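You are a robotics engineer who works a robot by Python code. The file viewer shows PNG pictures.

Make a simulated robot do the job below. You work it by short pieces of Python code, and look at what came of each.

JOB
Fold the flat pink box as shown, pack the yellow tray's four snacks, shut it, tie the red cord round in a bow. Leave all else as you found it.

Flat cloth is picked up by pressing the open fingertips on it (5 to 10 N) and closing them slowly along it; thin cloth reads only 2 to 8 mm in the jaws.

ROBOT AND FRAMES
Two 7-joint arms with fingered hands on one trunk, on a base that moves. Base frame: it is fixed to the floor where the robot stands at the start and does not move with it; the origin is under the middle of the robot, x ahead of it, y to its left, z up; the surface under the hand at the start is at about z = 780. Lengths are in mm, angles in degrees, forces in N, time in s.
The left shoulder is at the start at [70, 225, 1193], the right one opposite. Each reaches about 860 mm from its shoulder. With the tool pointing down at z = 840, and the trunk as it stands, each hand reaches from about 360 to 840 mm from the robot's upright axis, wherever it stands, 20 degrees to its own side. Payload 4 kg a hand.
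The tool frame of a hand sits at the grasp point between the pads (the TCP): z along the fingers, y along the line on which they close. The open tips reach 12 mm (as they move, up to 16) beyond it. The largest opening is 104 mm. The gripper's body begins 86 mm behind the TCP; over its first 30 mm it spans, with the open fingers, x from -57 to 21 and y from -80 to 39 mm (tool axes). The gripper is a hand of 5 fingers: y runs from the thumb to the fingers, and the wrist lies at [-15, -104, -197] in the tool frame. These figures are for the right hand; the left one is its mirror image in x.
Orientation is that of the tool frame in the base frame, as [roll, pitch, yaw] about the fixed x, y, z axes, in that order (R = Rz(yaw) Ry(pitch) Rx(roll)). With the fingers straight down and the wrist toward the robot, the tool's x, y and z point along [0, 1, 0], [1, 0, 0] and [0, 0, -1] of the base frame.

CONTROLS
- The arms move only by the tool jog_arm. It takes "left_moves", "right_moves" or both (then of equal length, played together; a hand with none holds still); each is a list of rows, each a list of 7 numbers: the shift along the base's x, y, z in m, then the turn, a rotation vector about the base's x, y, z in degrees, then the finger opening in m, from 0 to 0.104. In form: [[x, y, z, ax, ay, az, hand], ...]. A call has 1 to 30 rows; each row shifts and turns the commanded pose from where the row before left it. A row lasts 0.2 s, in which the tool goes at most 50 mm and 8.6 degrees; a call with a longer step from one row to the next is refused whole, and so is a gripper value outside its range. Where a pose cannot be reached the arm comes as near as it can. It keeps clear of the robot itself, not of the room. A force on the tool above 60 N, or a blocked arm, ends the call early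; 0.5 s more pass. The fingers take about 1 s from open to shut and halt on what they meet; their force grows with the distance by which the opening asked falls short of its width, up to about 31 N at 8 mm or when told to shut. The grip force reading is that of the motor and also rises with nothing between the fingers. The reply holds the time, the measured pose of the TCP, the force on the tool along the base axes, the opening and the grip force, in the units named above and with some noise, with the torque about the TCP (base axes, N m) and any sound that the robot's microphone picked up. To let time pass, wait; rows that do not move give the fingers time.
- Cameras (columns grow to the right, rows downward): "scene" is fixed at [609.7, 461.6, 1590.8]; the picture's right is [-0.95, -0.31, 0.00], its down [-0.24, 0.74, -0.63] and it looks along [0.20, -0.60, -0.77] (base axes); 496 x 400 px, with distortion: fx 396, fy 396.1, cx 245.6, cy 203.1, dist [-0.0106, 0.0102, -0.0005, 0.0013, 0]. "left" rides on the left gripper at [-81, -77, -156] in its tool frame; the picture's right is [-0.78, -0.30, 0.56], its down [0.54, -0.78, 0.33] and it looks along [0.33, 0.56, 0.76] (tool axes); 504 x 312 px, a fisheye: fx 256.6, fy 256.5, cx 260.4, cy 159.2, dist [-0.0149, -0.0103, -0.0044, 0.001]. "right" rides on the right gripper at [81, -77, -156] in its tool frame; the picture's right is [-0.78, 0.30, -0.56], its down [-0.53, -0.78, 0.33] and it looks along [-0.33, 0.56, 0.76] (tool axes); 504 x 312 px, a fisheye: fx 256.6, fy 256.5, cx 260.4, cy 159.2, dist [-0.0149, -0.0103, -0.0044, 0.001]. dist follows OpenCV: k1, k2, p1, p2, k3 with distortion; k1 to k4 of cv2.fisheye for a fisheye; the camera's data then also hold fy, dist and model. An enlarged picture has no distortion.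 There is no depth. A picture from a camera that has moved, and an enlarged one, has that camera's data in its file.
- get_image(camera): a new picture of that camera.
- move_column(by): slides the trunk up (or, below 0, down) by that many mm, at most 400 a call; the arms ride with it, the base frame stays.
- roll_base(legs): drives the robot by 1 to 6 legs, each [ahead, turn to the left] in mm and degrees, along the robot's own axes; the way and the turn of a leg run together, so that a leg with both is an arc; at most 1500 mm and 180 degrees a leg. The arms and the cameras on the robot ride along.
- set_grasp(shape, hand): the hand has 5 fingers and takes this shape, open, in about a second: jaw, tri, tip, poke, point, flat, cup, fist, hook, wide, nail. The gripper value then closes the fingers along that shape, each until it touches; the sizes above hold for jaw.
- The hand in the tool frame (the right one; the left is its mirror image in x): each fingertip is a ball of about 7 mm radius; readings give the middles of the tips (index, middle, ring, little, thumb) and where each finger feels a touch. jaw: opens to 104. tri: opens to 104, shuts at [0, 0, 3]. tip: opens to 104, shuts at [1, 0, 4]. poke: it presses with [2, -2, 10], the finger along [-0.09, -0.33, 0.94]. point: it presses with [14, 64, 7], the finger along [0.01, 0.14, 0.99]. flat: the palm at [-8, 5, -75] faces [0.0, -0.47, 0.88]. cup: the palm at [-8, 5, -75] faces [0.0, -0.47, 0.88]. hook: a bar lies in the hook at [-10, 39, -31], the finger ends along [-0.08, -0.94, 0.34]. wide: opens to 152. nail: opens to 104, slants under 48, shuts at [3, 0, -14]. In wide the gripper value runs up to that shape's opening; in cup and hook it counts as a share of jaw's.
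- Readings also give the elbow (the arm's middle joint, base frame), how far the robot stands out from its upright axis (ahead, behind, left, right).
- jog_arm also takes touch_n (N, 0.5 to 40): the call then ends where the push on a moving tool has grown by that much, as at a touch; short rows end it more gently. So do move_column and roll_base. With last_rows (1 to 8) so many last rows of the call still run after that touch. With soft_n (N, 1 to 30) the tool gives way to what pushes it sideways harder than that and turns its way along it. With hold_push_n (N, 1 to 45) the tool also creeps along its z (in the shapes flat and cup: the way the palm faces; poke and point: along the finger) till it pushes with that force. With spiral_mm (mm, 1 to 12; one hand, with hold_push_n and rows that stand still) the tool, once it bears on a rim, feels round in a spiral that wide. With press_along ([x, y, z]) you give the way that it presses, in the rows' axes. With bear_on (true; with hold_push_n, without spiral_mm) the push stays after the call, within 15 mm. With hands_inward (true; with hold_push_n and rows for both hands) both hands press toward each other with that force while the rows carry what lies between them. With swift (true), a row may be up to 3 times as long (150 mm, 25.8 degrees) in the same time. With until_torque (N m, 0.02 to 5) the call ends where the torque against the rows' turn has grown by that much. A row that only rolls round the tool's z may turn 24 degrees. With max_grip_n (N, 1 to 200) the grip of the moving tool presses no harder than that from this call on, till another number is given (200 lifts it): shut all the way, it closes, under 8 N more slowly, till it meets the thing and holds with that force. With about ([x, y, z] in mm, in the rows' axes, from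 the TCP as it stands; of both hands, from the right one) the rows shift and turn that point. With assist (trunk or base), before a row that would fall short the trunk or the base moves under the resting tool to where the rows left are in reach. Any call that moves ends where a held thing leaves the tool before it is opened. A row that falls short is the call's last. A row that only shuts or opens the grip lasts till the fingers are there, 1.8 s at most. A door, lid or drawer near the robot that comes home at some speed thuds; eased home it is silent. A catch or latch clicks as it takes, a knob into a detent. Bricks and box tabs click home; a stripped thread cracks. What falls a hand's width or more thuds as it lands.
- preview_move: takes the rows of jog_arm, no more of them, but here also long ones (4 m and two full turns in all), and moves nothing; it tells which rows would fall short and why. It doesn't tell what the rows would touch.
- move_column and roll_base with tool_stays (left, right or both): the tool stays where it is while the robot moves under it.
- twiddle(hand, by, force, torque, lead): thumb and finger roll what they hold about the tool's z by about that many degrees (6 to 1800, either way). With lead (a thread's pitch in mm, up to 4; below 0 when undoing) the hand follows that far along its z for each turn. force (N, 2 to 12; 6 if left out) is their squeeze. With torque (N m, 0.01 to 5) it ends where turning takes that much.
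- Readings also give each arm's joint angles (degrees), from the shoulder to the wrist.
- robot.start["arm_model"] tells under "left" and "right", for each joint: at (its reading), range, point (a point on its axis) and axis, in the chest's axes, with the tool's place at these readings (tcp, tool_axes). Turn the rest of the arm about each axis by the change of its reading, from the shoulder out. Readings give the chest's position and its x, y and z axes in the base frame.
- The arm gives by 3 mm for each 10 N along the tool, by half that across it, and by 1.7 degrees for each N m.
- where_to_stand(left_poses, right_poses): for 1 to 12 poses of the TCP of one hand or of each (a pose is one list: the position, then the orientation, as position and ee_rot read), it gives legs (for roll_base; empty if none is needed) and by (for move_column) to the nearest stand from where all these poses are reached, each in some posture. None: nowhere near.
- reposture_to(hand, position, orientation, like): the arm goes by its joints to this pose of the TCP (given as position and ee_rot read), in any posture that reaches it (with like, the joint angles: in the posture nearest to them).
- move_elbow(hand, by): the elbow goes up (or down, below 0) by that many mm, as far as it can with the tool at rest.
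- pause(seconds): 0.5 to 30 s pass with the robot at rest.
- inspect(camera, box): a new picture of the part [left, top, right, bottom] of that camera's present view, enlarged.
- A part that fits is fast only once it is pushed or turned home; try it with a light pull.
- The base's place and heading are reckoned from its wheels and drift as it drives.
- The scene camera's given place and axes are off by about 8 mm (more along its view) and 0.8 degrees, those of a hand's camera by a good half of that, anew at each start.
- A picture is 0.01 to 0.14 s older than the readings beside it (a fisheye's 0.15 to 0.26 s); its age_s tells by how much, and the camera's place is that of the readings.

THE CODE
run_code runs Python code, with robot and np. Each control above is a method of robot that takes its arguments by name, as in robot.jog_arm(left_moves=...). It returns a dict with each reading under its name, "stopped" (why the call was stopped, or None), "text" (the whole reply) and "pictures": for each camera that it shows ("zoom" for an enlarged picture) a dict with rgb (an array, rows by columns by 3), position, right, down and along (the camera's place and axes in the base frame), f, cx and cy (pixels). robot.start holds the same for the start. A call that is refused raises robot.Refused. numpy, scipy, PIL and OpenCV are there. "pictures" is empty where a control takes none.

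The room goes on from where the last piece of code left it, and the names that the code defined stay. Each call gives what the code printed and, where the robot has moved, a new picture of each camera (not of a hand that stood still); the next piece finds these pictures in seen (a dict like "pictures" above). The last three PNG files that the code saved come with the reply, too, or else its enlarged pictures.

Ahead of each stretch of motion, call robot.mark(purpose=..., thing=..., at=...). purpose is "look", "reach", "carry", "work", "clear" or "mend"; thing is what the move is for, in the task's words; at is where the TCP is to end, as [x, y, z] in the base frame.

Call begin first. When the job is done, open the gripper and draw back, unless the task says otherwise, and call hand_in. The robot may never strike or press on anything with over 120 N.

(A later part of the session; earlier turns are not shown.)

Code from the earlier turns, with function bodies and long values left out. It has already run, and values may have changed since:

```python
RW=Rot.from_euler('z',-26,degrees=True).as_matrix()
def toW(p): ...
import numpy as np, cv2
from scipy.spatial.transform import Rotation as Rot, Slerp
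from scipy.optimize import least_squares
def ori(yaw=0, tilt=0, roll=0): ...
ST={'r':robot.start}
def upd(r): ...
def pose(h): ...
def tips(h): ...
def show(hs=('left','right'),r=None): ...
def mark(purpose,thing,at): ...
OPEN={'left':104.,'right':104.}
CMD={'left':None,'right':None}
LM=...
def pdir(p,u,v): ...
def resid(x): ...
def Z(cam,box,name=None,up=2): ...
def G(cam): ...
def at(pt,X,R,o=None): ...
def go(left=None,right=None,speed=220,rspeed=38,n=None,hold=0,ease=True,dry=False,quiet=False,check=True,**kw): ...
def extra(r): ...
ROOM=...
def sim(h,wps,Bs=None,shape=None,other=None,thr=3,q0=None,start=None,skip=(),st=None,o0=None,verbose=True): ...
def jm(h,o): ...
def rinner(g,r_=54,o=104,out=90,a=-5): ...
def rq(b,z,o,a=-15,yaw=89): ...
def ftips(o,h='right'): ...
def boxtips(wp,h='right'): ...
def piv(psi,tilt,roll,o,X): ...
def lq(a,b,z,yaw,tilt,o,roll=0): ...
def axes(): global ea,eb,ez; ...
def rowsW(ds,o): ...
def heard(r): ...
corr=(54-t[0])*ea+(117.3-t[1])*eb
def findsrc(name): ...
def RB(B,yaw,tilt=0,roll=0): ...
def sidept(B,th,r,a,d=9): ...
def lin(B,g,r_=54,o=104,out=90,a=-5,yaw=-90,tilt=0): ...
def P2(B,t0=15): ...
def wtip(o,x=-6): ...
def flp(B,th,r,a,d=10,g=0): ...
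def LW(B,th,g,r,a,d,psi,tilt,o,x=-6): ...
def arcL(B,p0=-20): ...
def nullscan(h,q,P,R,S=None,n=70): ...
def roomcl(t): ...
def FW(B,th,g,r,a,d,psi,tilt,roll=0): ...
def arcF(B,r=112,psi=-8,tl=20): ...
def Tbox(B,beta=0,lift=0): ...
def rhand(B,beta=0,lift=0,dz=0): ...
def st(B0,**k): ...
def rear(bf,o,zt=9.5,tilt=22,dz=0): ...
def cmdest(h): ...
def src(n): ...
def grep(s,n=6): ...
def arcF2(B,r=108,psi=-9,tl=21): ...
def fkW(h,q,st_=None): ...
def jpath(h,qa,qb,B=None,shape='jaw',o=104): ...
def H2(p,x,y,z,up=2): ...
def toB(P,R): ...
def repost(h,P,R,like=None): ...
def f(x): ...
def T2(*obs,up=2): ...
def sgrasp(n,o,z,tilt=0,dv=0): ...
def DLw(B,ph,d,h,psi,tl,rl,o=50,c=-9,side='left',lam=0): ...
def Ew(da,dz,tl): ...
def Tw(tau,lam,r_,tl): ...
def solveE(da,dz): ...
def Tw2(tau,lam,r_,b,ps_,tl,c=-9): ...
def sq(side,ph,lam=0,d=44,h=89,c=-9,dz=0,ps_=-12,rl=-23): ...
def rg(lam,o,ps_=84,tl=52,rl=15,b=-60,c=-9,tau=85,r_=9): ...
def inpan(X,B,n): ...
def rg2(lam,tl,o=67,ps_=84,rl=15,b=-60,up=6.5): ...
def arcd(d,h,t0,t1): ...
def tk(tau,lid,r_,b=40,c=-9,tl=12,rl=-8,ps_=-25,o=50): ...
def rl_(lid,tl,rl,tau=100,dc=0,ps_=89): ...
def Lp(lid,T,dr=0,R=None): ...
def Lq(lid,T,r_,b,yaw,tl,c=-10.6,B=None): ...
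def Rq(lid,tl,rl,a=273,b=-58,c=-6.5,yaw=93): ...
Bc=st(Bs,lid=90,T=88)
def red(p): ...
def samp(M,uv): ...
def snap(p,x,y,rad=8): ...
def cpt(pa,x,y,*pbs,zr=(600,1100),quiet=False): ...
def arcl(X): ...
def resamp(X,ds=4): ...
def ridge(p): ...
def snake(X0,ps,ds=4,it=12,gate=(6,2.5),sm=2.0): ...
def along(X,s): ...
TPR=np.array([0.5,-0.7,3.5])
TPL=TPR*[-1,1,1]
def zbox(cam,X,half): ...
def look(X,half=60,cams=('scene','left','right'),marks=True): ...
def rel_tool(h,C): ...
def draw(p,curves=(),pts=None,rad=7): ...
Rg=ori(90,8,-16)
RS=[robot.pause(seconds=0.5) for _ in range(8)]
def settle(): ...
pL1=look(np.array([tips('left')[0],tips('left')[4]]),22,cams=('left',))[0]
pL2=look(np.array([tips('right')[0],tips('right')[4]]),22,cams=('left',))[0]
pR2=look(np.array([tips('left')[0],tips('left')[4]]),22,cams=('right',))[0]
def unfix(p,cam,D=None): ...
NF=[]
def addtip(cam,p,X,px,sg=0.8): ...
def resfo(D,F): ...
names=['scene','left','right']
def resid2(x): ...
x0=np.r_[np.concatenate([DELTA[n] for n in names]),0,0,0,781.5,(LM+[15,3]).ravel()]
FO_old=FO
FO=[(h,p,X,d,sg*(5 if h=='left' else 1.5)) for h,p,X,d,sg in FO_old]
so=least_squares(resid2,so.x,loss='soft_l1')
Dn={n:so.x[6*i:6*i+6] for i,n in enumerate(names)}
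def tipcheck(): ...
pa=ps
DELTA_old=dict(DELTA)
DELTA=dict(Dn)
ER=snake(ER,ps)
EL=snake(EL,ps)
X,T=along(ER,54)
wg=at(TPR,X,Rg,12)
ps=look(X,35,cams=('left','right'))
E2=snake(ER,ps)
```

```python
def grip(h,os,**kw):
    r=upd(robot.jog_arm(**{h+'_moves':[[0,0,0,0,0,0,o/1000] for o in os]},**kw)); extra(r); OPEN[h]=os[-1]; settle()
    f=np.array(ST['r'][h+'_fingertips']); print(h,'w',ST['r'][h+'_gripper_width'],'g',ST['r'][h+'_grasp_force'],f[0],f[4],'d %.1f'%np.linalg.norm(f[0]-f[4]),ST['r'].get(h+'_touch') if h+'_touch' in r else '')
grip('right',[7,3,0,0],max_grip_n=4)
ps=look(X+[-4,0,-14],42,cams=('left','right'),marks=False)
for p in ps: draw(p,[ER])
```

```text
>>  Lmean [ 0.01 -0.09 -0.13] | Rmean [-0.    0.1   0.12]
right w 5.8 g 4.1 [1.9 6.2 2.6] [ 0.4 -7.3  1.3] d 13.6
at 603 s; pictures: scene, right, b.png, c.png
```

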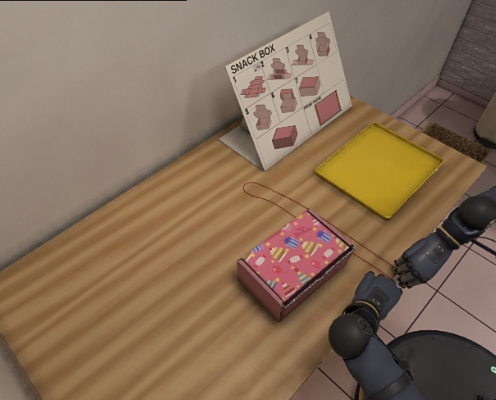

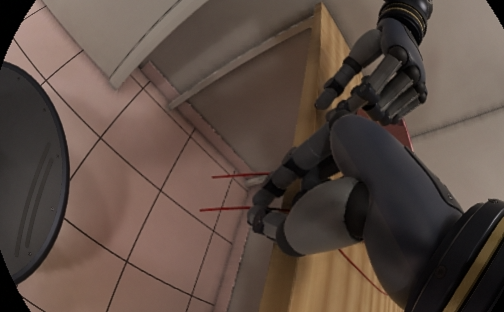

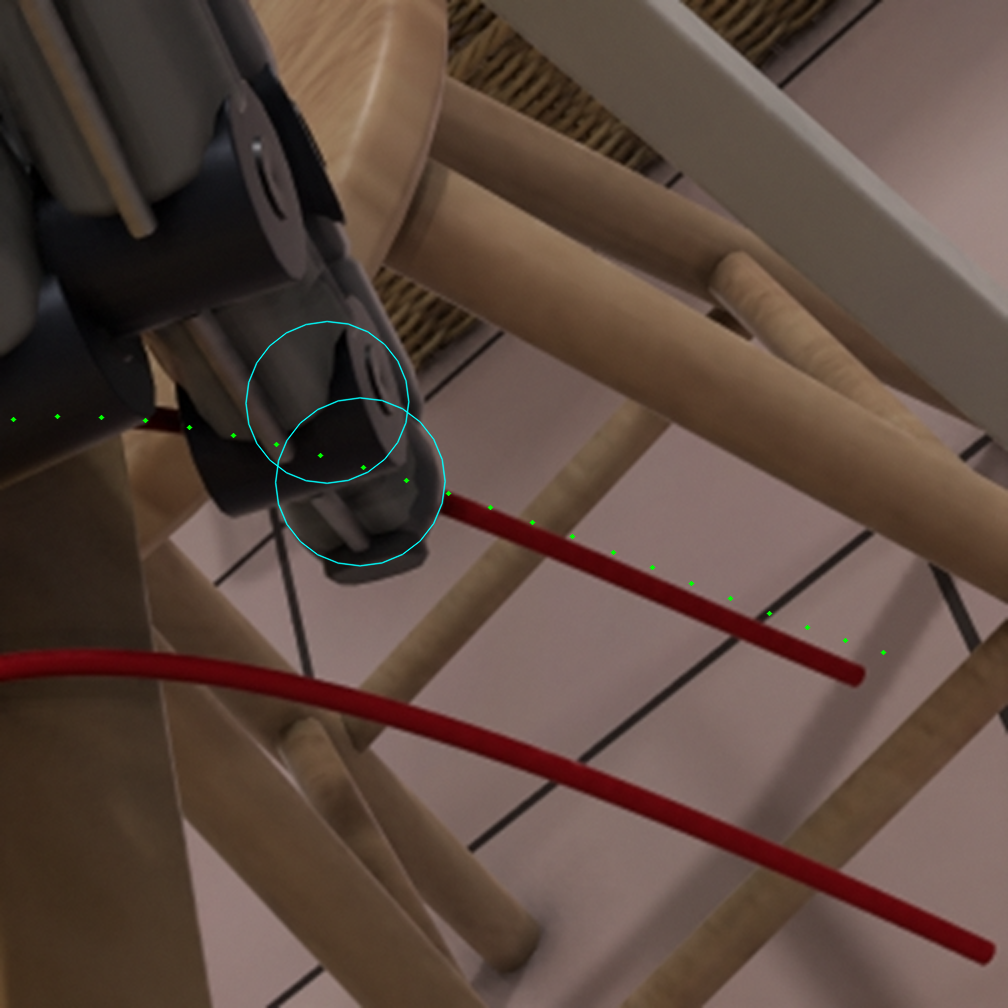

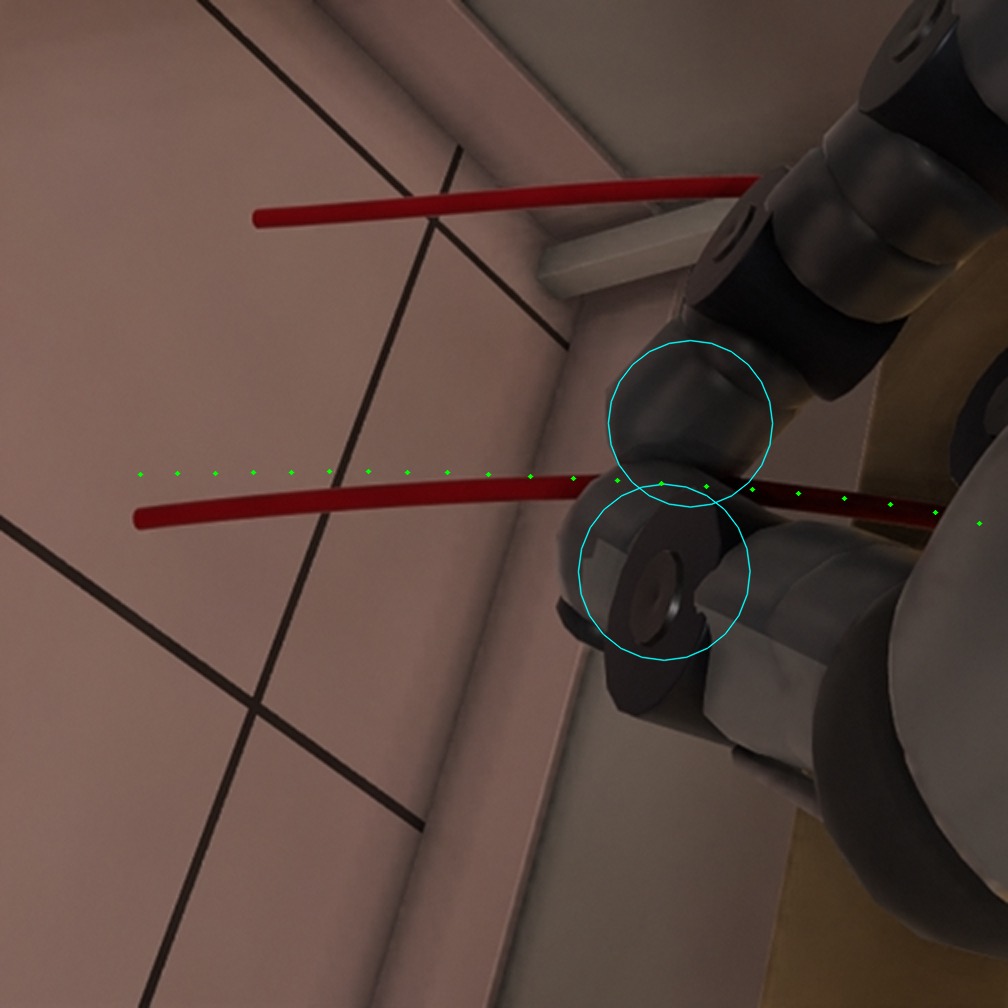

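```python
mark('carry','red cord, right end',[560,-40,870])
r=go(right=[(pose('right')[0]+[-2,-3,30],pose('right')[1],0)],speed=60); settle()
def hs(h):
    f=np.array(ST['r'][h+'_fingertips']); print(h,'w',ST['r'][h+'_gripper_width'],'g',ST['r'][h+'_grasp_force'],f[0],f[4],'d %.1f'%np.linalg.norm(f[0]-f[4]))
hs('right'); print(r['text'][:900])
ps=look(pose('right')[0]+[-4,0,-14],42,cams=('left','right'))
```

```text
R [413.1 101.  786.2] ytr [ 90.1   7.8 -16.3] F [-0.3 -0.3 -0.2] w 5.8 g 3.9 el [ 296 -324  916] q [  3  35 -50 130  23 -55 -21]
right w 5.8 g 4.4 [1.9 6.2 2.6] [ 0.4 -7.3  1.3] d 13.6
time: 604.4
left_position: [478.8, 4.9, 800.1]
left_ee_rot: [158.0, -10.1, -23.8]
left_ft_force: [-0.1, -0.5, 0.1]
left_moment: [-0.01, 0.0, -0.01]
left_gripper_width: 19.7
left_grasp_force: 0.0
left_shape: tip
left_fingertips: [[0.3, 15.3, 4.5], [7.6, -3.8, -46.8], [24.6, -6.7, -55.4], [37.5, -8.4, -62.2], [0.3, -17.7, 3.0]]
left_joint angles: [6.2, 30.2, -21.7, 107.2, 86.6, -78.3, -82.5]
left_elbow: [285.6, 346.1, 906.7]
right_position: [415.6, -90.3, 786.2]
right_ee_rot: [172.2, 16.3, 154.1]
right_ft_force: [-0.4, -0.1, -0.2]
right_moment: [-0.02, 0.02, -0.01]
right_gripper_width: 5.8
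right_grasp_force: 3.9
right_shape: tip
right_fingertips: [[1.9, 6.2, 2.6], [-9.4, -2.9, -54.6], [-24.9, -5.9, -63.4], [-37.7, -7.3, -68.1], [0.4, -7.3, 1.3]]
right_joint angles: [2.6, 35.0, -49.8, 130.1, 23.2, -55.3, -20.8]
right_elbow: [123.9, -421.0, 916.1]
right joints allow a turn about the tool's z
at 605 s; pictures: scene, right, b.png, c.png
```

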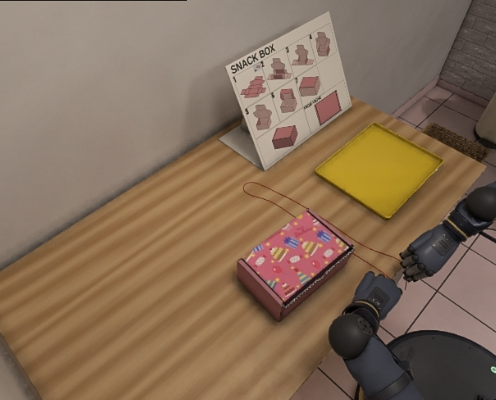

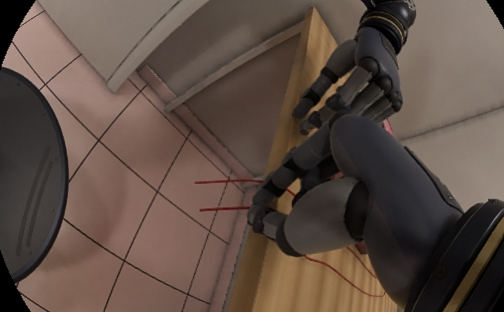

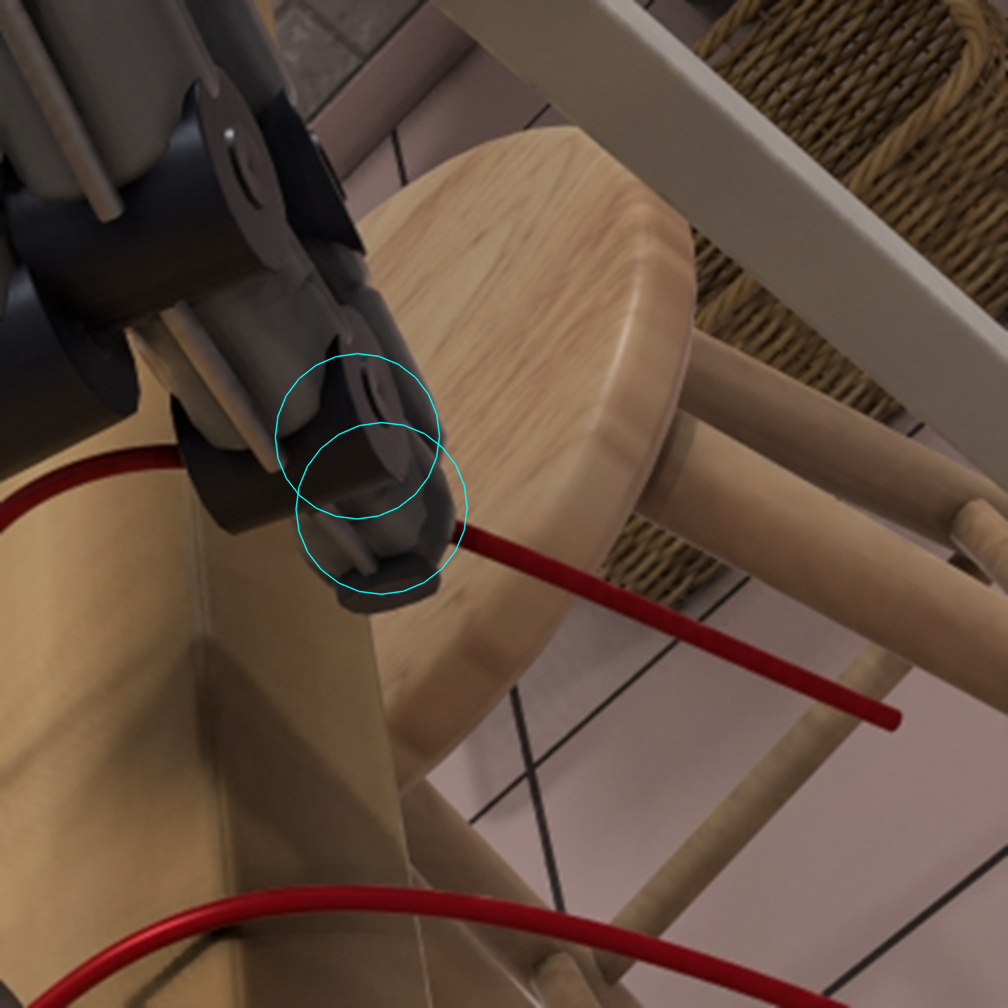

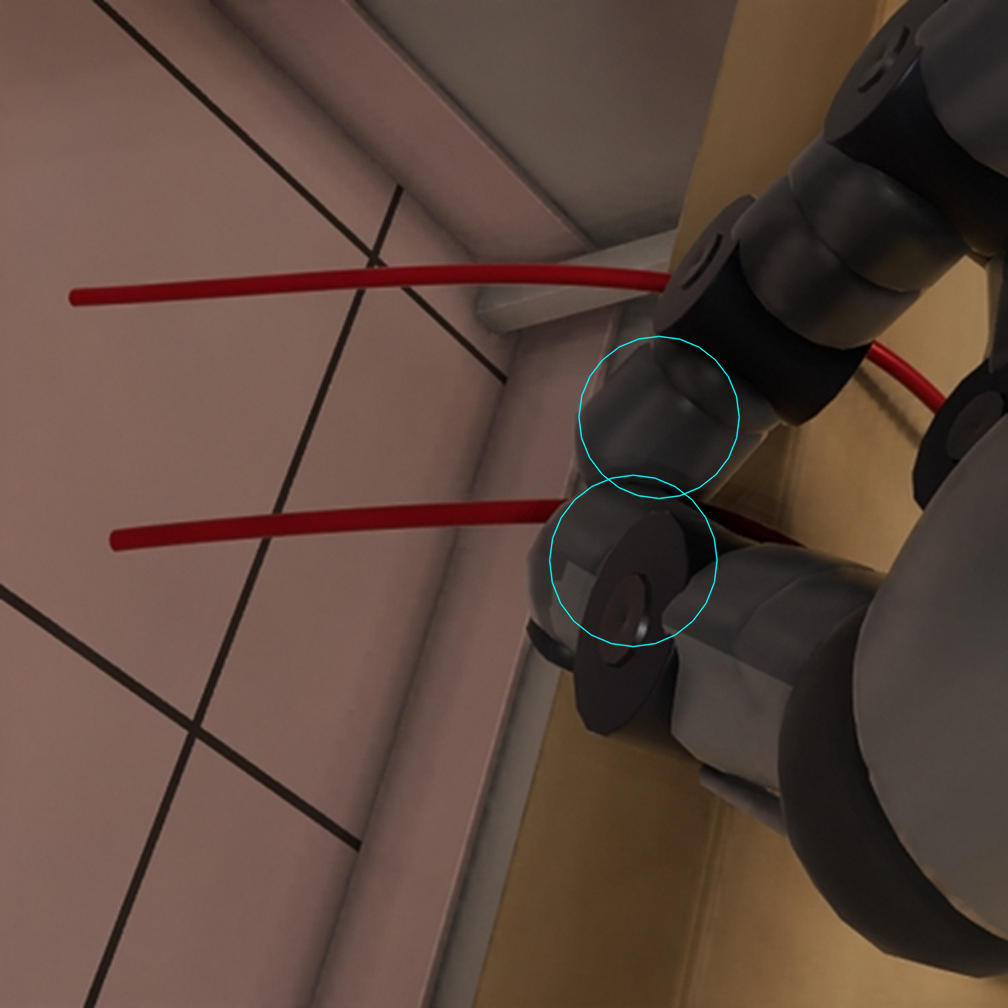

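```python
PR,RR=pose('right')
w1=(PR+[5,-15,40],ori(88,8,-8),0); w2=(np.array([470,20,865.]),ori(82,10,8),0); w3=(np.array([555,-35,870.]),ori(75,10,20),0)
r=go(right=[w1,w2,w3],speed=110); settle(); hs('right')
ps=look(pose('right')[0],60,cams=('right',))
p1=Z('scene',[225,135,425,305],'a.png')
```

```text
R [554.4 -36.1 870.7] ytr [75.  10.3 20. ] F [-0.1  0.  -0.8] w 5.8 g 4.3 el [ 361 -397 1002] q [ 15  54 -24 109  95 -64 -28]
right w 5.8 g 4.0 [1.9 6.2 2.6] [ 0.1 -7.4  2.7] d 13.7
at 608 s; pictures: scene, right, c.png, a.png
```

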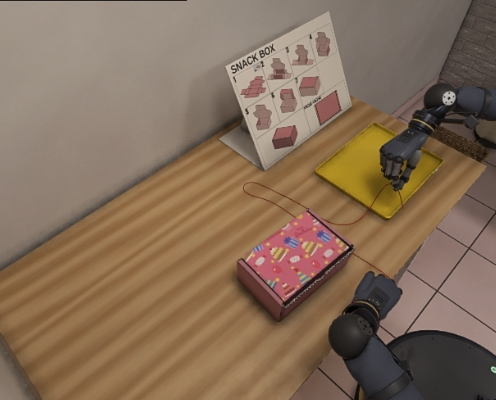

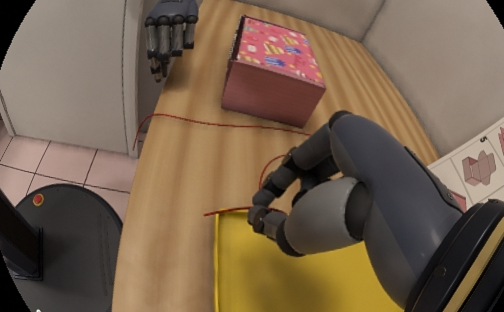

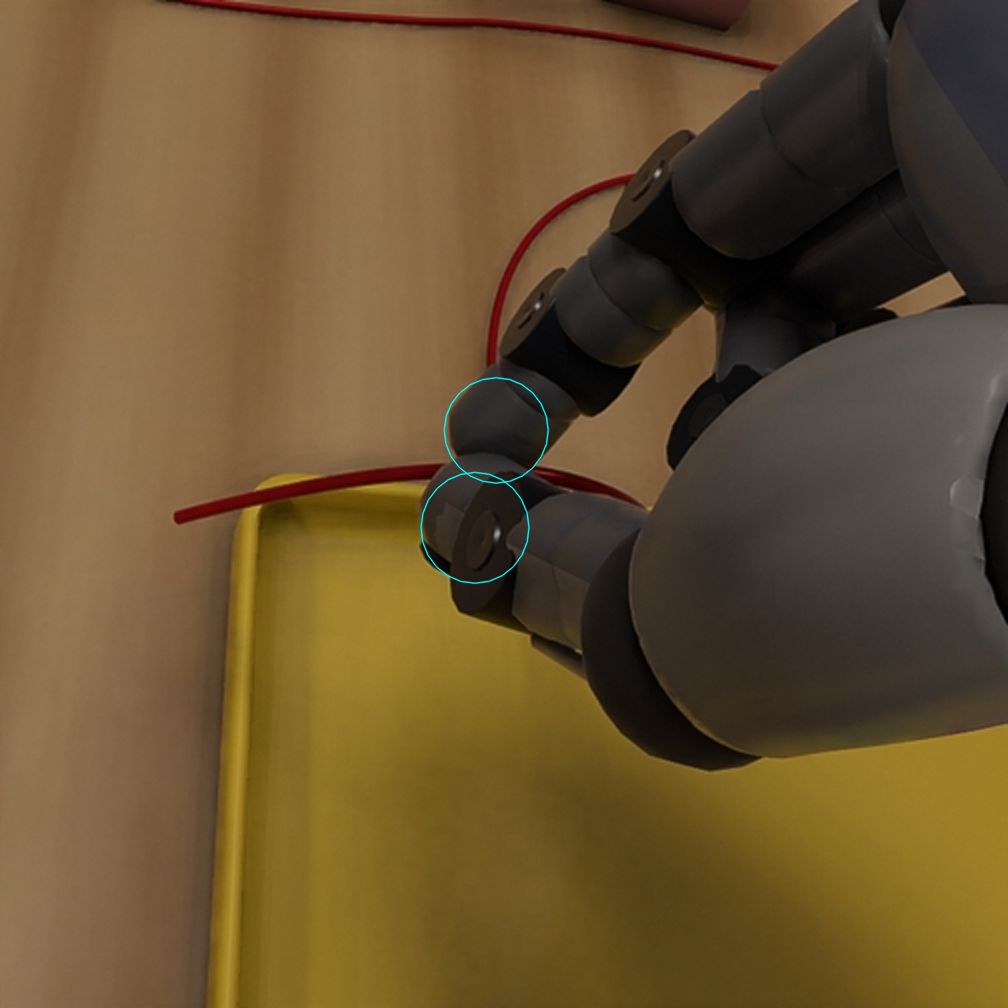

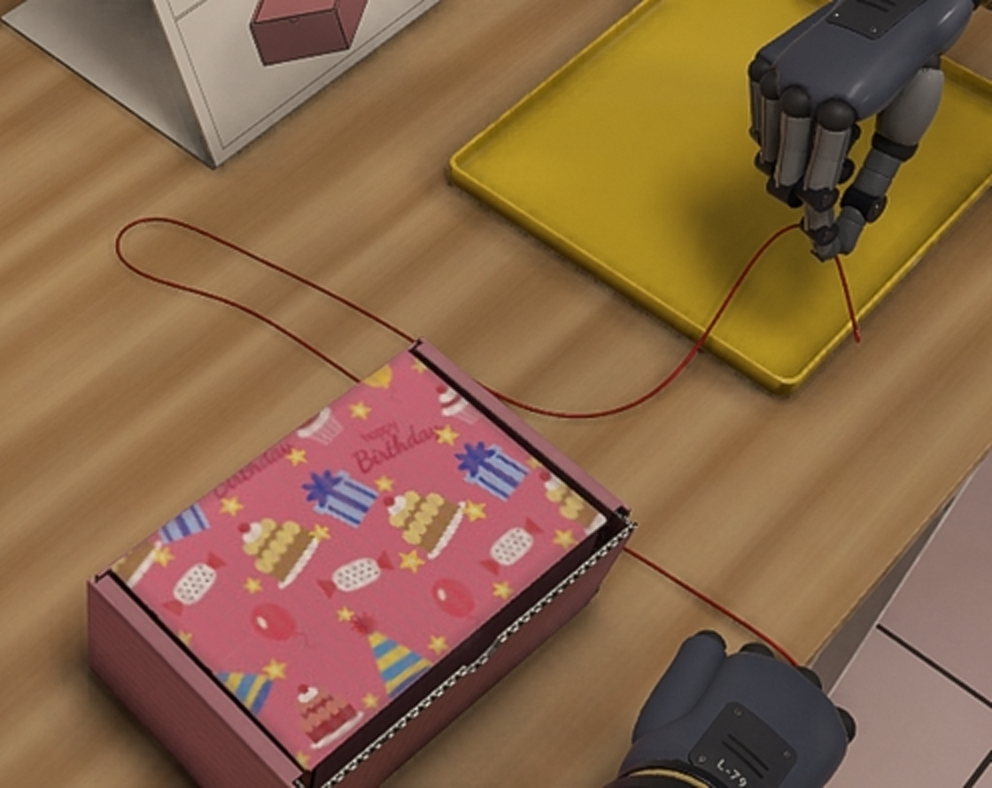

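```python
X,T=along(EL,62); print(X,T)
Rg=ori(-88,10,16)
wg=at(TPL,X,Rg,14); wp=(wg[0]+[-12,8,34],Rg,18)
sim('left',[wp,wg],Bc)
mark('reach','red cord, left end',wg[0])
r=go(left=[wp,wg],speed=90,quiet=True); settle(); show(('left',)); hs('left')
ps=look(X,35,cams=('left','right')); E2=snake(EL,ps); rel_tool('left',E2); rel_tool('left',EL)
```

```text
[417.93223435 136.61536786 757.83331334] [ 0.39443193 -0.0296205   0.91844764]
  0 [405 145 795] q [  3  26 -33 122  59 -73 -68] el [ 94 409 892]  
  1 [417 137 761] q [  3  24 -35 115  58 -69 -73] el [ 98 397 887]  
L [415.4 136.7 762.2] ytr [-88.1  10.   16.1] F [-0.3 -0.3 -0.5] w 12.1 g 0.0 el [ 95 398 885] q [  2  24 -34 115  58 -70 -72]
left w 12.1 g 0.0 [-1.  13.8  4.5] [  0.3 -14.9   3.2] d 28.8
len 140 seen [19 27] of 35 rms [0.28 0.16]
left cord at tool offset [ 1.6 -1.7  1.2] s 62 dir [ 0.59  0.13 -0.8 ]
left cord at tool offset [ 1.5 -0.1  1.1] s 62 dir [ 0.63  0.18 -0.75]
at 611 s; pictures: scene, left, b.png, c.png
```

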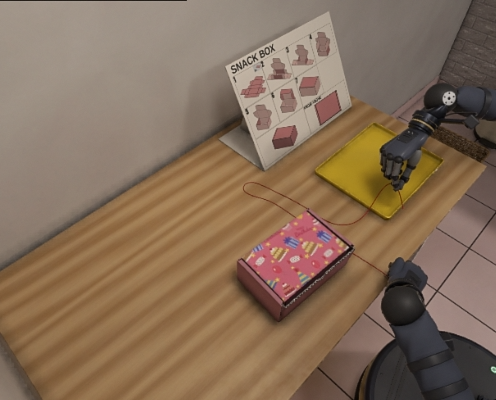

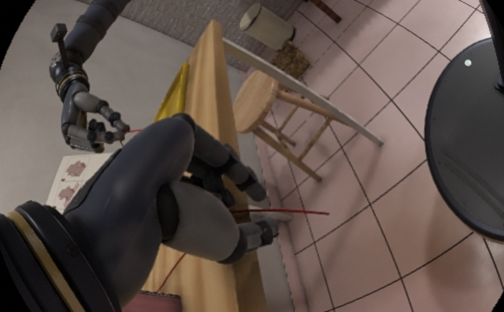

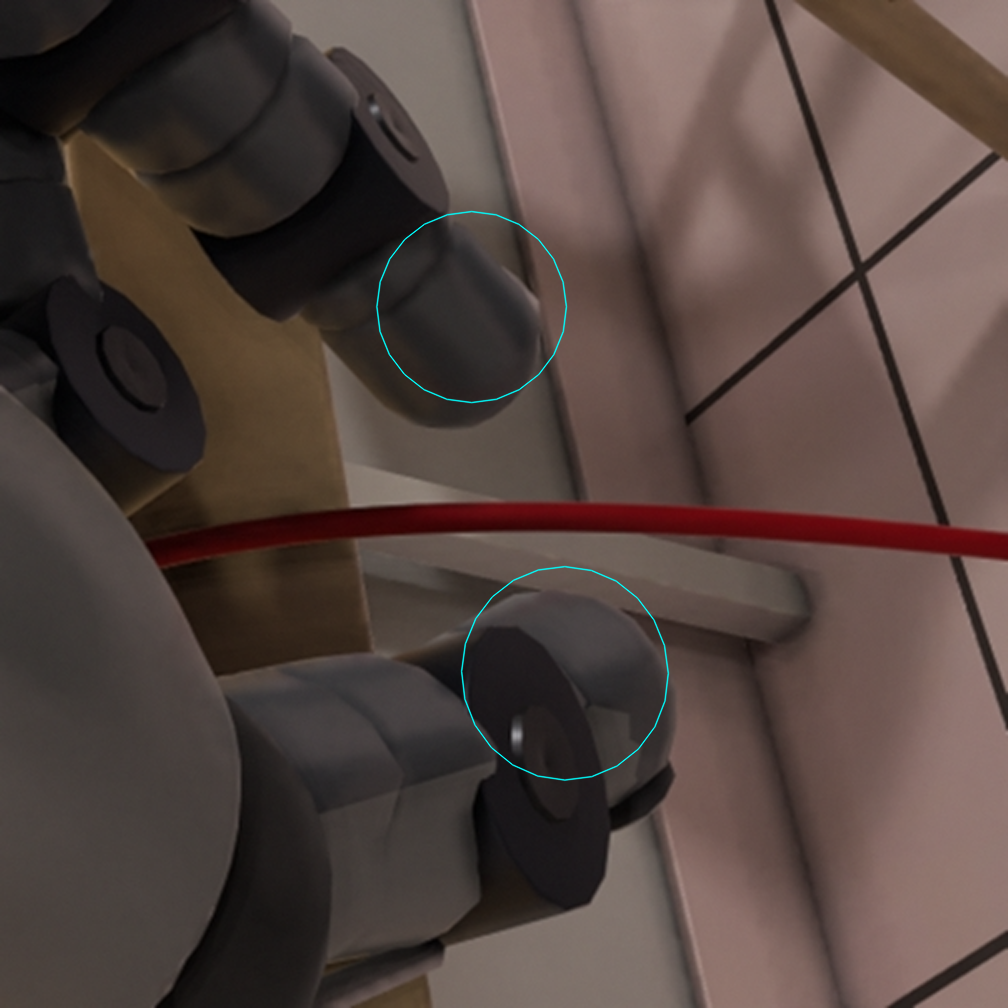

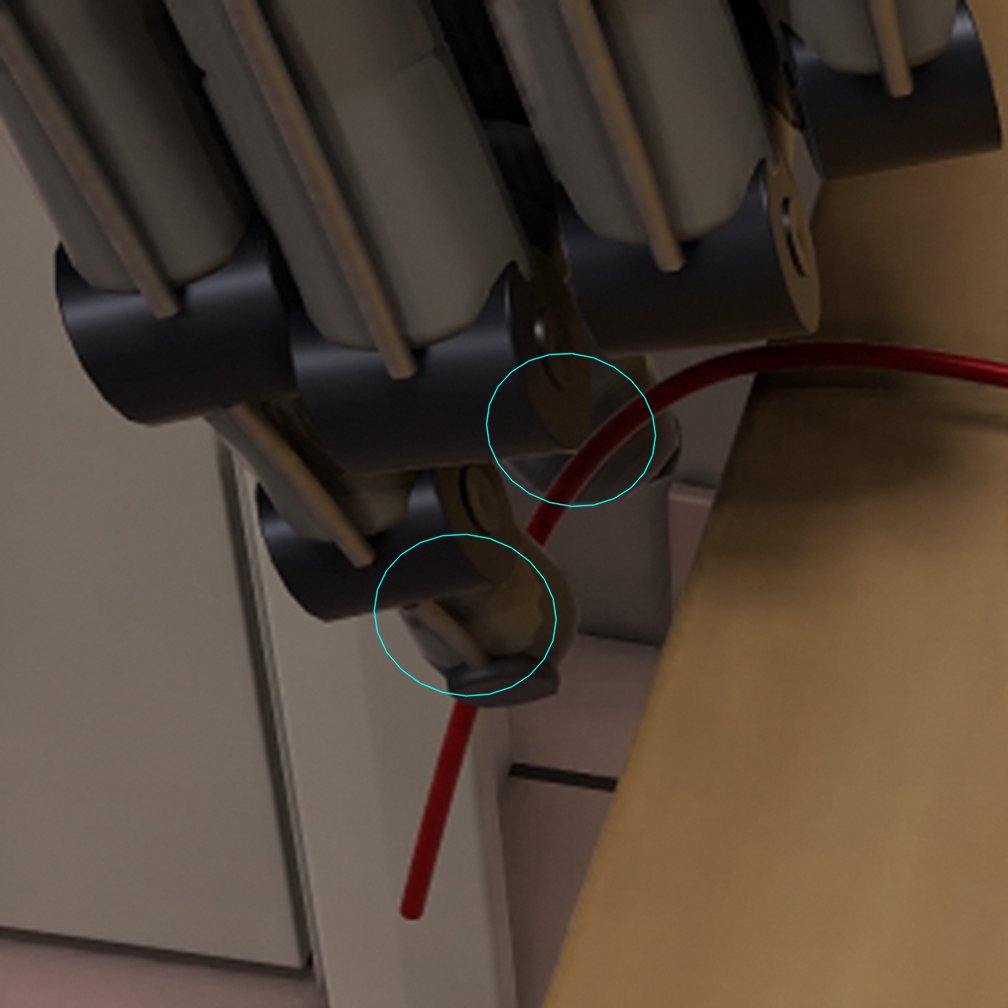

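```python
def camrel(p,h,P=None,R=None):
    if P is None: P,R=pose(h)
    M=np.stack([p['right'],p['down'],p['along']],1); return np.round(R.T@(p['position']-P),1), np.round(R.T@M,4)
for h,p in(('left',ps[0]),('right',ps[1])):
    print(h,camrel(unfix(p,h),h)); print(camrel(toW(robot.get_image(camera=h)['pictures'][h]),h))
x=RS[-1]; P_=RW.T@np.array(x['left_position']); R_=RW.T@Rot.from_euler('xyz',x['left_ee_rot'],degrees=True).as_matrix()
print(camrel(unfix(pL1,'left',DELTA_old),'left',P_,R_))
P_=RW.T@np.array(x['right_position']); R_=RW.T@Rot.from_euler('xyz',x['right_ee_rot'],degrees=True).as_matrix()
print(camrel(unfix(pR2,'right',DELTA_old),'right',P_,R_))
print({k:v for k,v in ps[0].items() if k not in('rgb','rd')})
```

```text
left (array([ -80.5,  -77.9, -155.7]), array([[-0.7765,  0.5348,  0.3331],
       [-0.2982, -0.7777,  0.5534],
       [ 0.555 ,  0.3304,  0.7634]]))
(array([ -80.5,  -77.9, -155.7]), array([[-0.7765,  0.5348,  0.3331],
       [-0.2982, -0.7777,  0.5534],
       [ 0.555 ,  0.3304,  0.7634]]))
right (array([  81.4,  -76.4, -155.2]), array([[-0.7766, -0.5337, -0.3347],
       [ 0.2933, -0.7765,  0.5577],
       [-0.5576,  0.3349,  0.7596]]))
(array([  81.4,  -76.4, -155.2]), array([[-0.7766, -0.5337, -0.3347],
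       [ 0.2933, -0.7765,  0.5577],
       [-0.5576,  0.3349,  0.7596]]))
(array([ -83.7,  -77.3, -156.1]), array([[-0.7778,  0.5325,  0.334 ],
       [-0.2936, -0.7776,  0.5559],
       [ 0.5557,  0.3343,  0.7612]]))
(array([  82.7,  -78.2, -157.3]), array([[-0.7762, -0.5353, -0.3332],
       [ 0.2971, -0.7766,  0.5556],
       [-0.5561,  0.3323,  0.7618]]))
{'position': array([293.41742392, 235.57322624, 872.12583915]), 'right': array([-0.58345331,  0.15868107, -0.79649391]), 'down': array([ 0.60846942,  0.73497429, -0.29929544]), 'along': array([ 0.53791003, -0.6592671 , -0.52537576]), 'f': 1348.6, 'cx': 234.3, 'cy': -13.9, 'age_s': 0.225, 'cam': 'left', 'name': 'b.png', 'w': 1.0}
at 611 s; pictures: none, as the robot has not moved
```

```python
Mx=np.diag([-1.,1,1])
MA=np.mean([np.array([[-0.7765,0.5348,0.3331],[-0.2982,-0.7777,0.5534],[0.555,0.3304,0.7634]]),np.array([[-0.7778,0.5325,0.334],[-0.2936,-0.7776,0.5559],[0.5557,0.3343,0.7612]]),
 Mx@np.array([[-0.7766,-0.5337,-0.3347],[0.2933,-0.7765,0.5577],[-0.5576,0.3349,0.7596]])@Mx,Mx@np.array([[-0.7762,-0.5353,-0.3332],[0.2971,-0.7766,0.5556],[-0.5561,0.3323,0.7618]])@Mx],0)
U_,_,V_=np.linalg.svd(MA); MA=U_@V_
MOUNT={'left':(np.array([-81.,-77,-156]),MA),'right':(np.array([81.,-77,-156]),Mx@MA@Mx)}
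own=[('left',np.array([0.3,15.3,4.5]),NF[0][3]),('left',np.array([0.3,-17.7,3.0]),NF[1][3]),('left',np.array([-1,13.8,4.5]),pdir(ps[0],447,335)),('left',np.array([0.3,-14.9,3.2]),pdir(ps[0],558,708)),
 ('right',np.array([1.4,17,3.8]),NF[5][3]),('right',np.array([0,-17.9,2.6]),NF[6][3])]
def mpic(h): c,M=MOUNT[h]; return dict(position=c,right=M[:,0],down=M[:,1],along=M[:,2])
OWN=[(h,mpic(h),X_,d,0.8) for h,X_,d in own]
for D in(DELTA_old,Dn): print(np.round(resfo(D,OWN),1).tolist())
FO=[(h,p,X_,d,sg*2) for h,p,X_,d,sg in FO_old]; NF_keep=NF; NF=OWN
so=least_squares(resid2,so.x,loss='soft_l1'); D3={n:so.x[6*i:6*i+6] for i,n in enumerate(names)}
print(np.round(so.x[:18].reshape(3,6),2),so.x[18:22].round(2)); print('old FO',np.round(resfo(D3,FO),1).tolist()); print('own',np.round(resfo(D3,OWN),1).tolist(),np.sqrt(np.mean(resid(so.x)[:280]**2)))
```

```text
[[0.9, 3.4], [-0.1, 2.3], [0.9, 2.5], [-0.4, 2.2], [-1.4, -0.2], [-0.8, 0.7]]
[[2.2, 0.3], [1.0, -0.7], [2.2, -0.6], [0.8, -0.9], [-1.4, -0.7], [-0.9, -0.1]]
[[-8.   -9.38  3.4  -0.19 -0.75 -1.4 ]
 [ 4.4  -2.31  1.37 -0.32 -1.05 -0.51]
 [-4.63  1.39  4.11  0.38  0.36 -0.57]] [-4.4000e-01 -3.1000e-01 -1.8000e-01  7.8072e+02]
old FO [[0.7, -0.0], [1.0, -1.3], [0.6, -0.3], [0.4, -0.9], [0.2, -2.3], [0.3, -2.9], [0.4, -3.0], [-1.4, -1.2], [-1.8, -1.4], [-0.2, -1.7], [1.3, 0.5], [0.6, 0.5], [0.9, -2.3], [2.7, -0.8], [2.3, 0.7]]
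own [[0.9, 1.1], [-0.3, 0.1], [0.9, 0.2], [-0.5, -0.0], [-0.5, -0.5], [-0.0, 0.3]] 0.4411022756262796
at 611 s; pictures: none, as the robot has not moved
```

```python
DELTA=dict(D3); PM={}
def merged(h,p):
    c,M=MOUNT[h]; Mc=np.stack([p['right'],p['down'],p['along']],1); Rc=Mc@M.T; P,R=pose(h)
    dR=Rot.from_matrix(Rc@R.T).as_rotvec()
    if np.degrees(np.linalg.norm(dR))>2: return p['position']-Rc@c,Rc
    Rm=Rot.from_rotvec(dR/2).as_matrix()@R; Pc=p['position']-Rm@c
    return 0.6*P+0.4*Pc,Rm
def fix(p,cam):
    q=dict(p)
    if cam!='scene':
        P,R=merged(cam,p); PM[cam]=(P,R,pose(cam)[0]); c,M=MOUNT[cam]; q['position']=P+R@c; q['right'],q['down'],q['along']=(R@M).T
    c,M=corr(q,DELTA[cam]); q['position']=c; q['right'],q['down'],q['along']=M.T; return q
def pose2(h):
    if h not in PM or np.linalg.norm(PM[h][2]-pose(h)[0])>0.3: G(h)
    return PM[h][:2]
def tips(h):
    P,R=pose2(h); return P+np.array(ST['r'][h+'_fingertips'])@R.T
def rel_tool(h,C):
    P,R=pose2(h); f=np.array(ST['r'][h+'_fingertips']); m=0.5*(f[0]+f[4])/2+0.5*(TPR if h=='right' else TPL); Y=(resamp(C,0.5)-P)@R-m; i=np.argmin(Y[:,0]**2+Y[:,2]**2+0.05*Y[:,1]**2); t=Y[min(i+4,len(Y)-1)]-Y[max(i-4,0)]
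    print(h,'cord at tool offset',np.round(Y[i],1),'s %.0f'%(i*.5),'dir',np.round(t/np.linalg.norm(t),2),'W',np.round(R@Y[i],1)); return R@Y[i]
ps=look(X,35,cams=('left','right')); E2=snake(EL,ps); d=rel_tool('left',E2)
```

```text
len 137 seen [18 27] of 35 rms [0.07 0.24]
left cord at tool offset [1.2 0.6 1.1] s 62 dir [ 0.6   0.13 -0.79] W [ 1.5 -0.8 -0.6]
at 611 s; pictures: b.png, c.png
```

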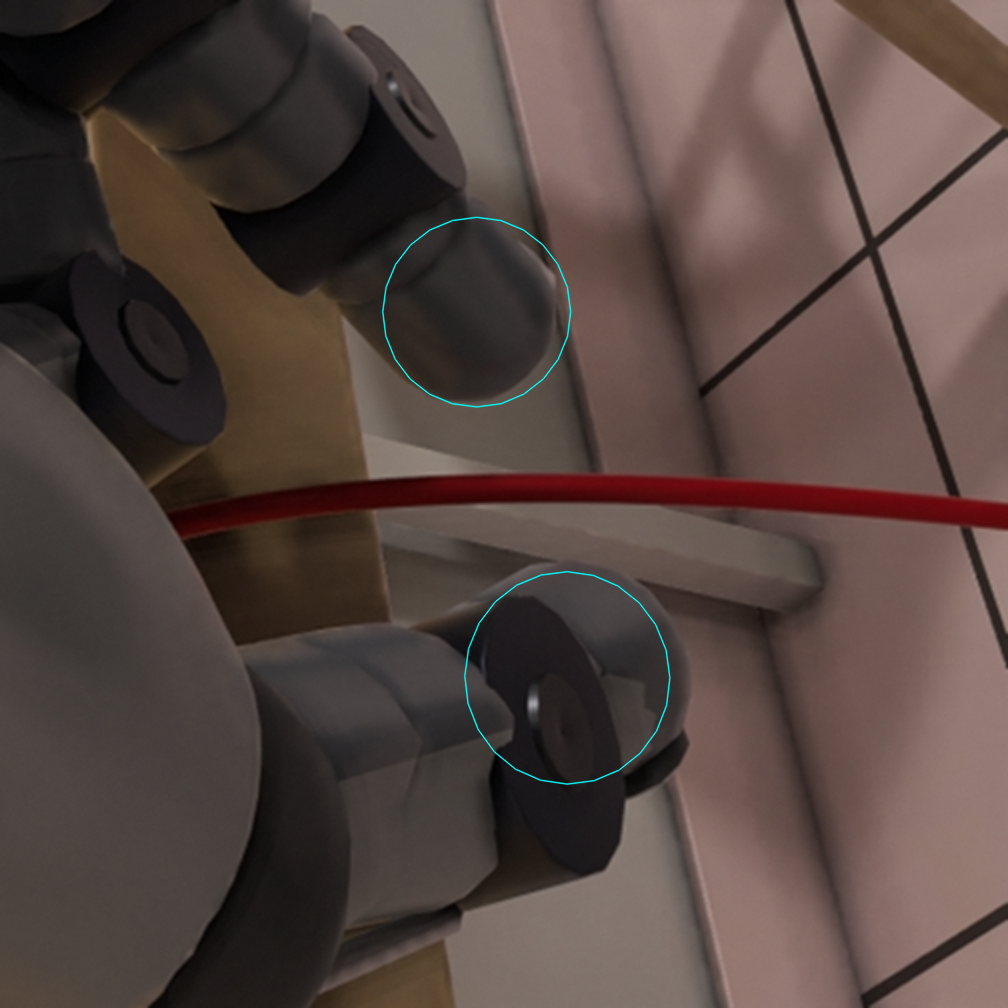

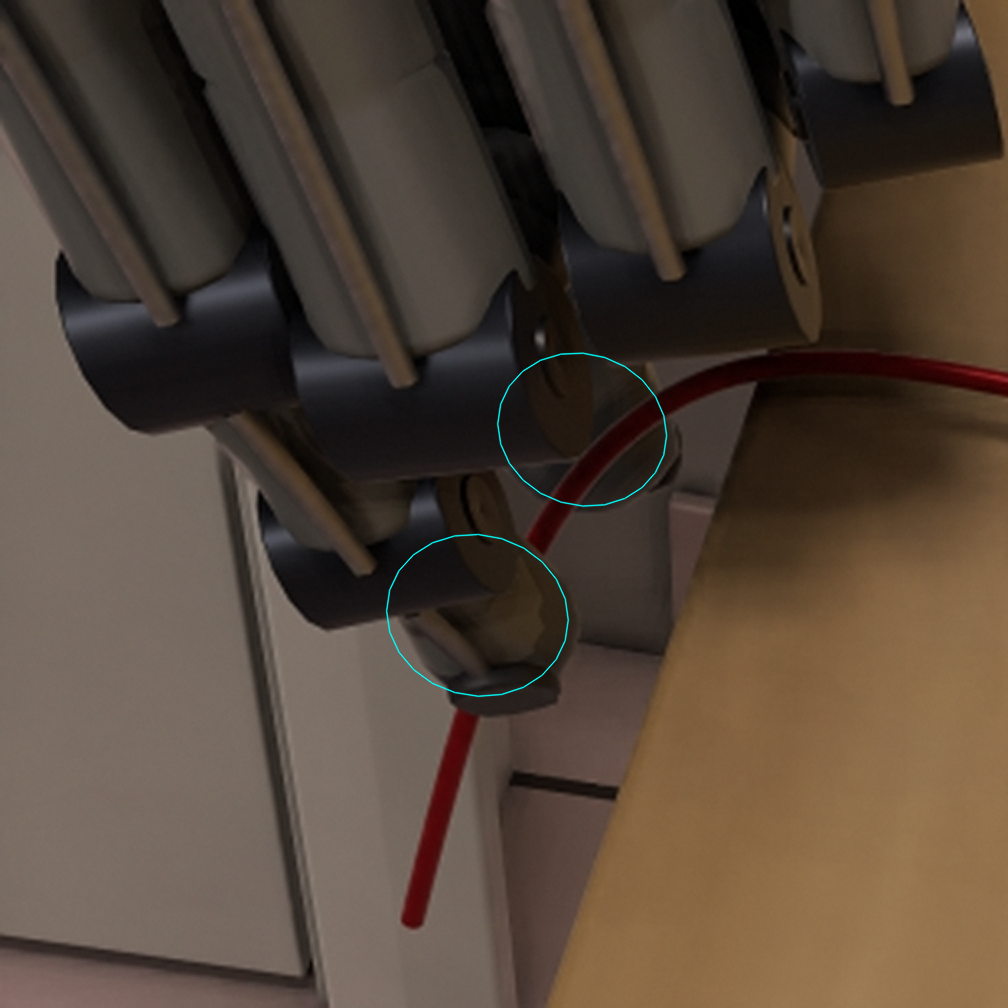

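```python
grip('left',[8,3,0,0],max_grip_n=4)
PL,RL=pose('left')
pw=[(PL+[-4,6,40],RL,0),(np.array([430,300,812.]),ori(-75,8,8),0),(np.array([445,450,808.]),ori(-62,4,0),0),(np.array([450,575,805.]),ori(-55,0,-8),0),(np.array([416,520,768.]),ori(-60,4,0),0)]
sim('left',pw,Bc)
print(ROOM)
```

```text
>>  Lmean [-0.16 -0.03 -0.08] | Rmean [-0.03  0.13  0.16]
left w 0.0 g 3.9 [-1.9  4.   3.8] [ 1.4 -3.2  3.7] d 7.9 
  0 [411 143 802] q [  4  25 -33 122  59 -74 -67] el [102 407 891]  
  1 [430 300 812] q [  4  38 -15 115  76 -78 -66] el [ 86 472 930]  
  2 [445 450 808] q [ 10  45  -7  95  84 -83 -68] el [ 98 510 964]  fore-handle 34
  3 [450 575 805] q [ 27  47 -11  66  84 -93 -77] el [153 534 999]  upper-handle 5, fore-handle 11, fore-door 15
  4 [416 520 768] q [  7  47  -3  83  88 -82 -81] el [ 81 517 972]  fore-door 16, upper-handle 6, fore-handle 5, index-table -7, thumb-table -2
{'door': ([-650, 648, 0], [228, 700, 2000]), 'handle': ([-15, 595, 1003], [135, 660, 1052]), 'wallL': ([-2000, 835, 0], [2000, 900, 2500]), 'wallB': ([1095, -2000, 0], [1200, 2000, 2500]), 'table': ([431, -380, 755], [1085, 830, 780]), 'tray': ([533, -310, 780], [780, 2, 797]), 'sheet': ([872, -335, 780], [1070, 98, 1090])}
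at 613 s; pictures: scene, left
```

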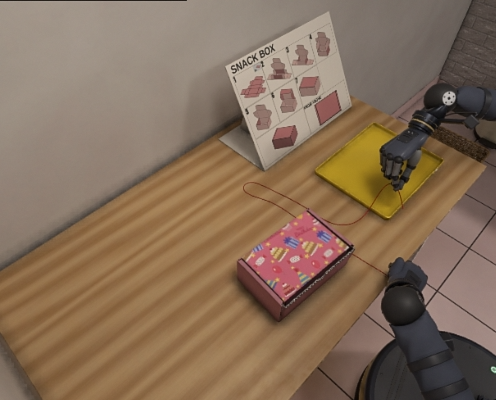

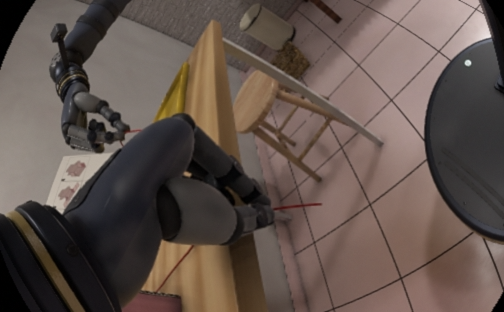

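```python
ps=look(X+[-3,0,-10],42,cams=('left','right'),marks=False)
for p in ps: draw(p,[E2])
E3=snake(E2,ps,gate=(10,3)); rel_tool('left',E3)
```

```text
len 141 seen [15 28] of 35 rms [0.08 0.19]
left cord at tool offset [3.4 2.7 2.2] s 63 dir [ 0.53  0.14 -0.84] W [ 3.8 -3.  -0.7]
at 614 s; pictures: b.png, c.png
```

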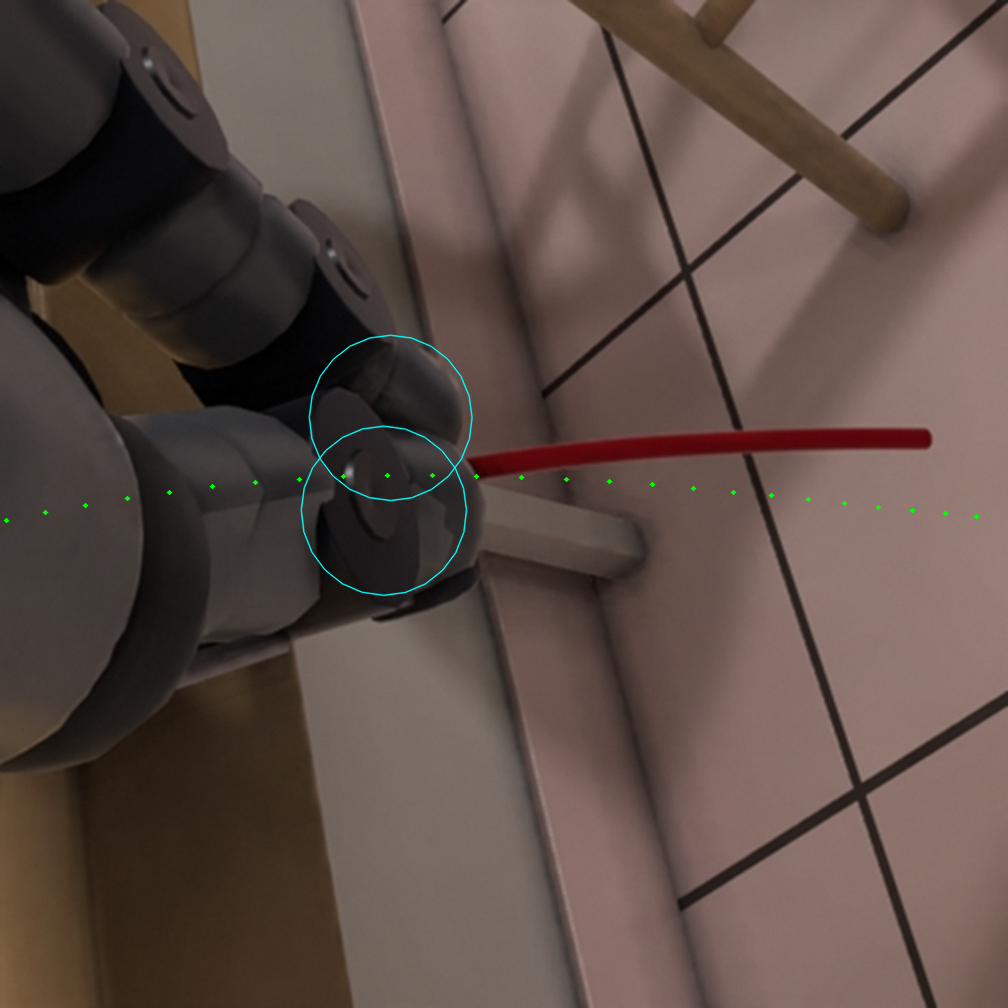

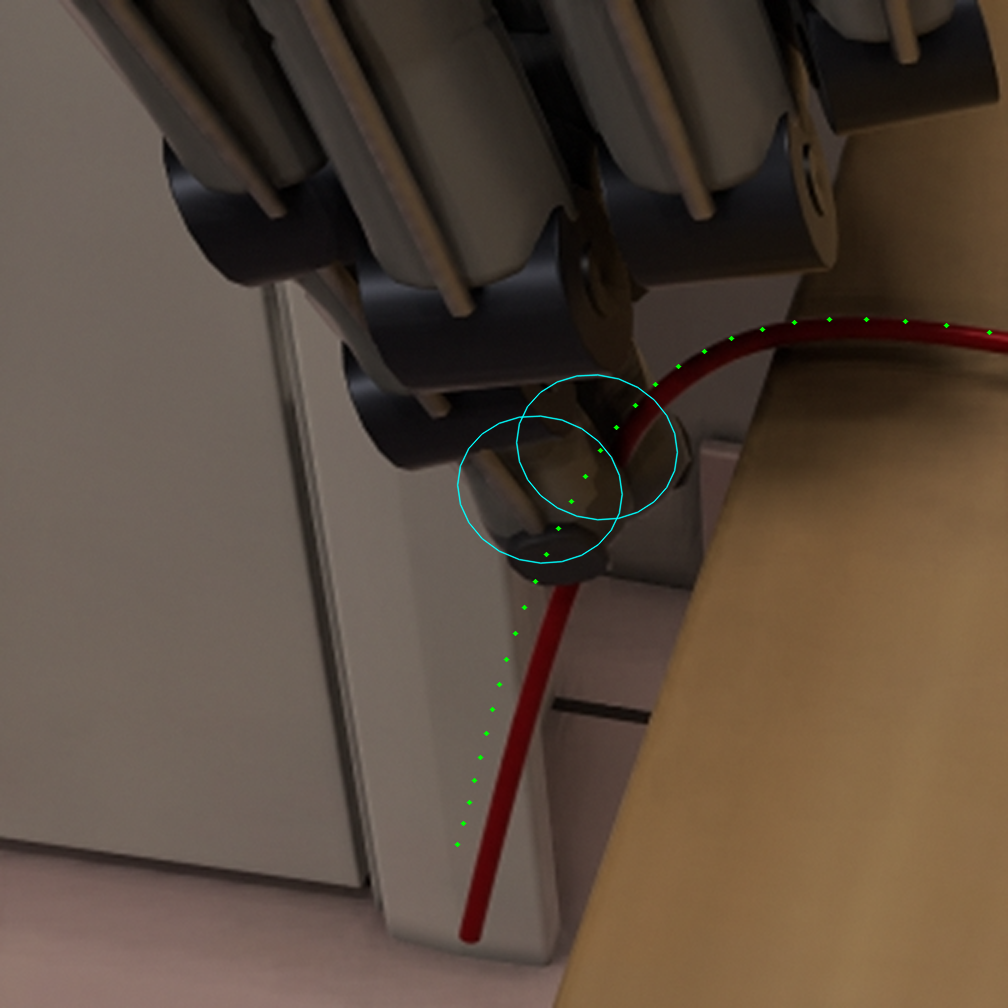

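```python
mark('mend','red cord, left end',pose('left')[0])
PL,RL=pose('left'); dn=RL@np.array([0.8,0,0.6])*3.0
r=upd(robot.jog_arm(left_moves=rowsW([[0,0,0],[0,0,0],dn,[0,0,0]],12))); settle(); CMD['left']=None; OPEN['left']=12; hs('left')
ps=look(X,35,cams=('left','right')); E2=snake(E2,ps); d=rel_tool('left',E2)
```

```text
left w 11.1 g 0.0 [-1.1 12.4  4.6] [  0.5 -13.6   2.6] d 26.1
len 137 seen [18 26] of 35 rms [0.11 0.15]
left cord at tool offset [-1.1  0.6 -1.1] s 64 dir [ 0.62  0.18 -0.76] W [-1.3 -0.5  0.8]
at 618 s; pictures: scene, left, b.png, c.png
```

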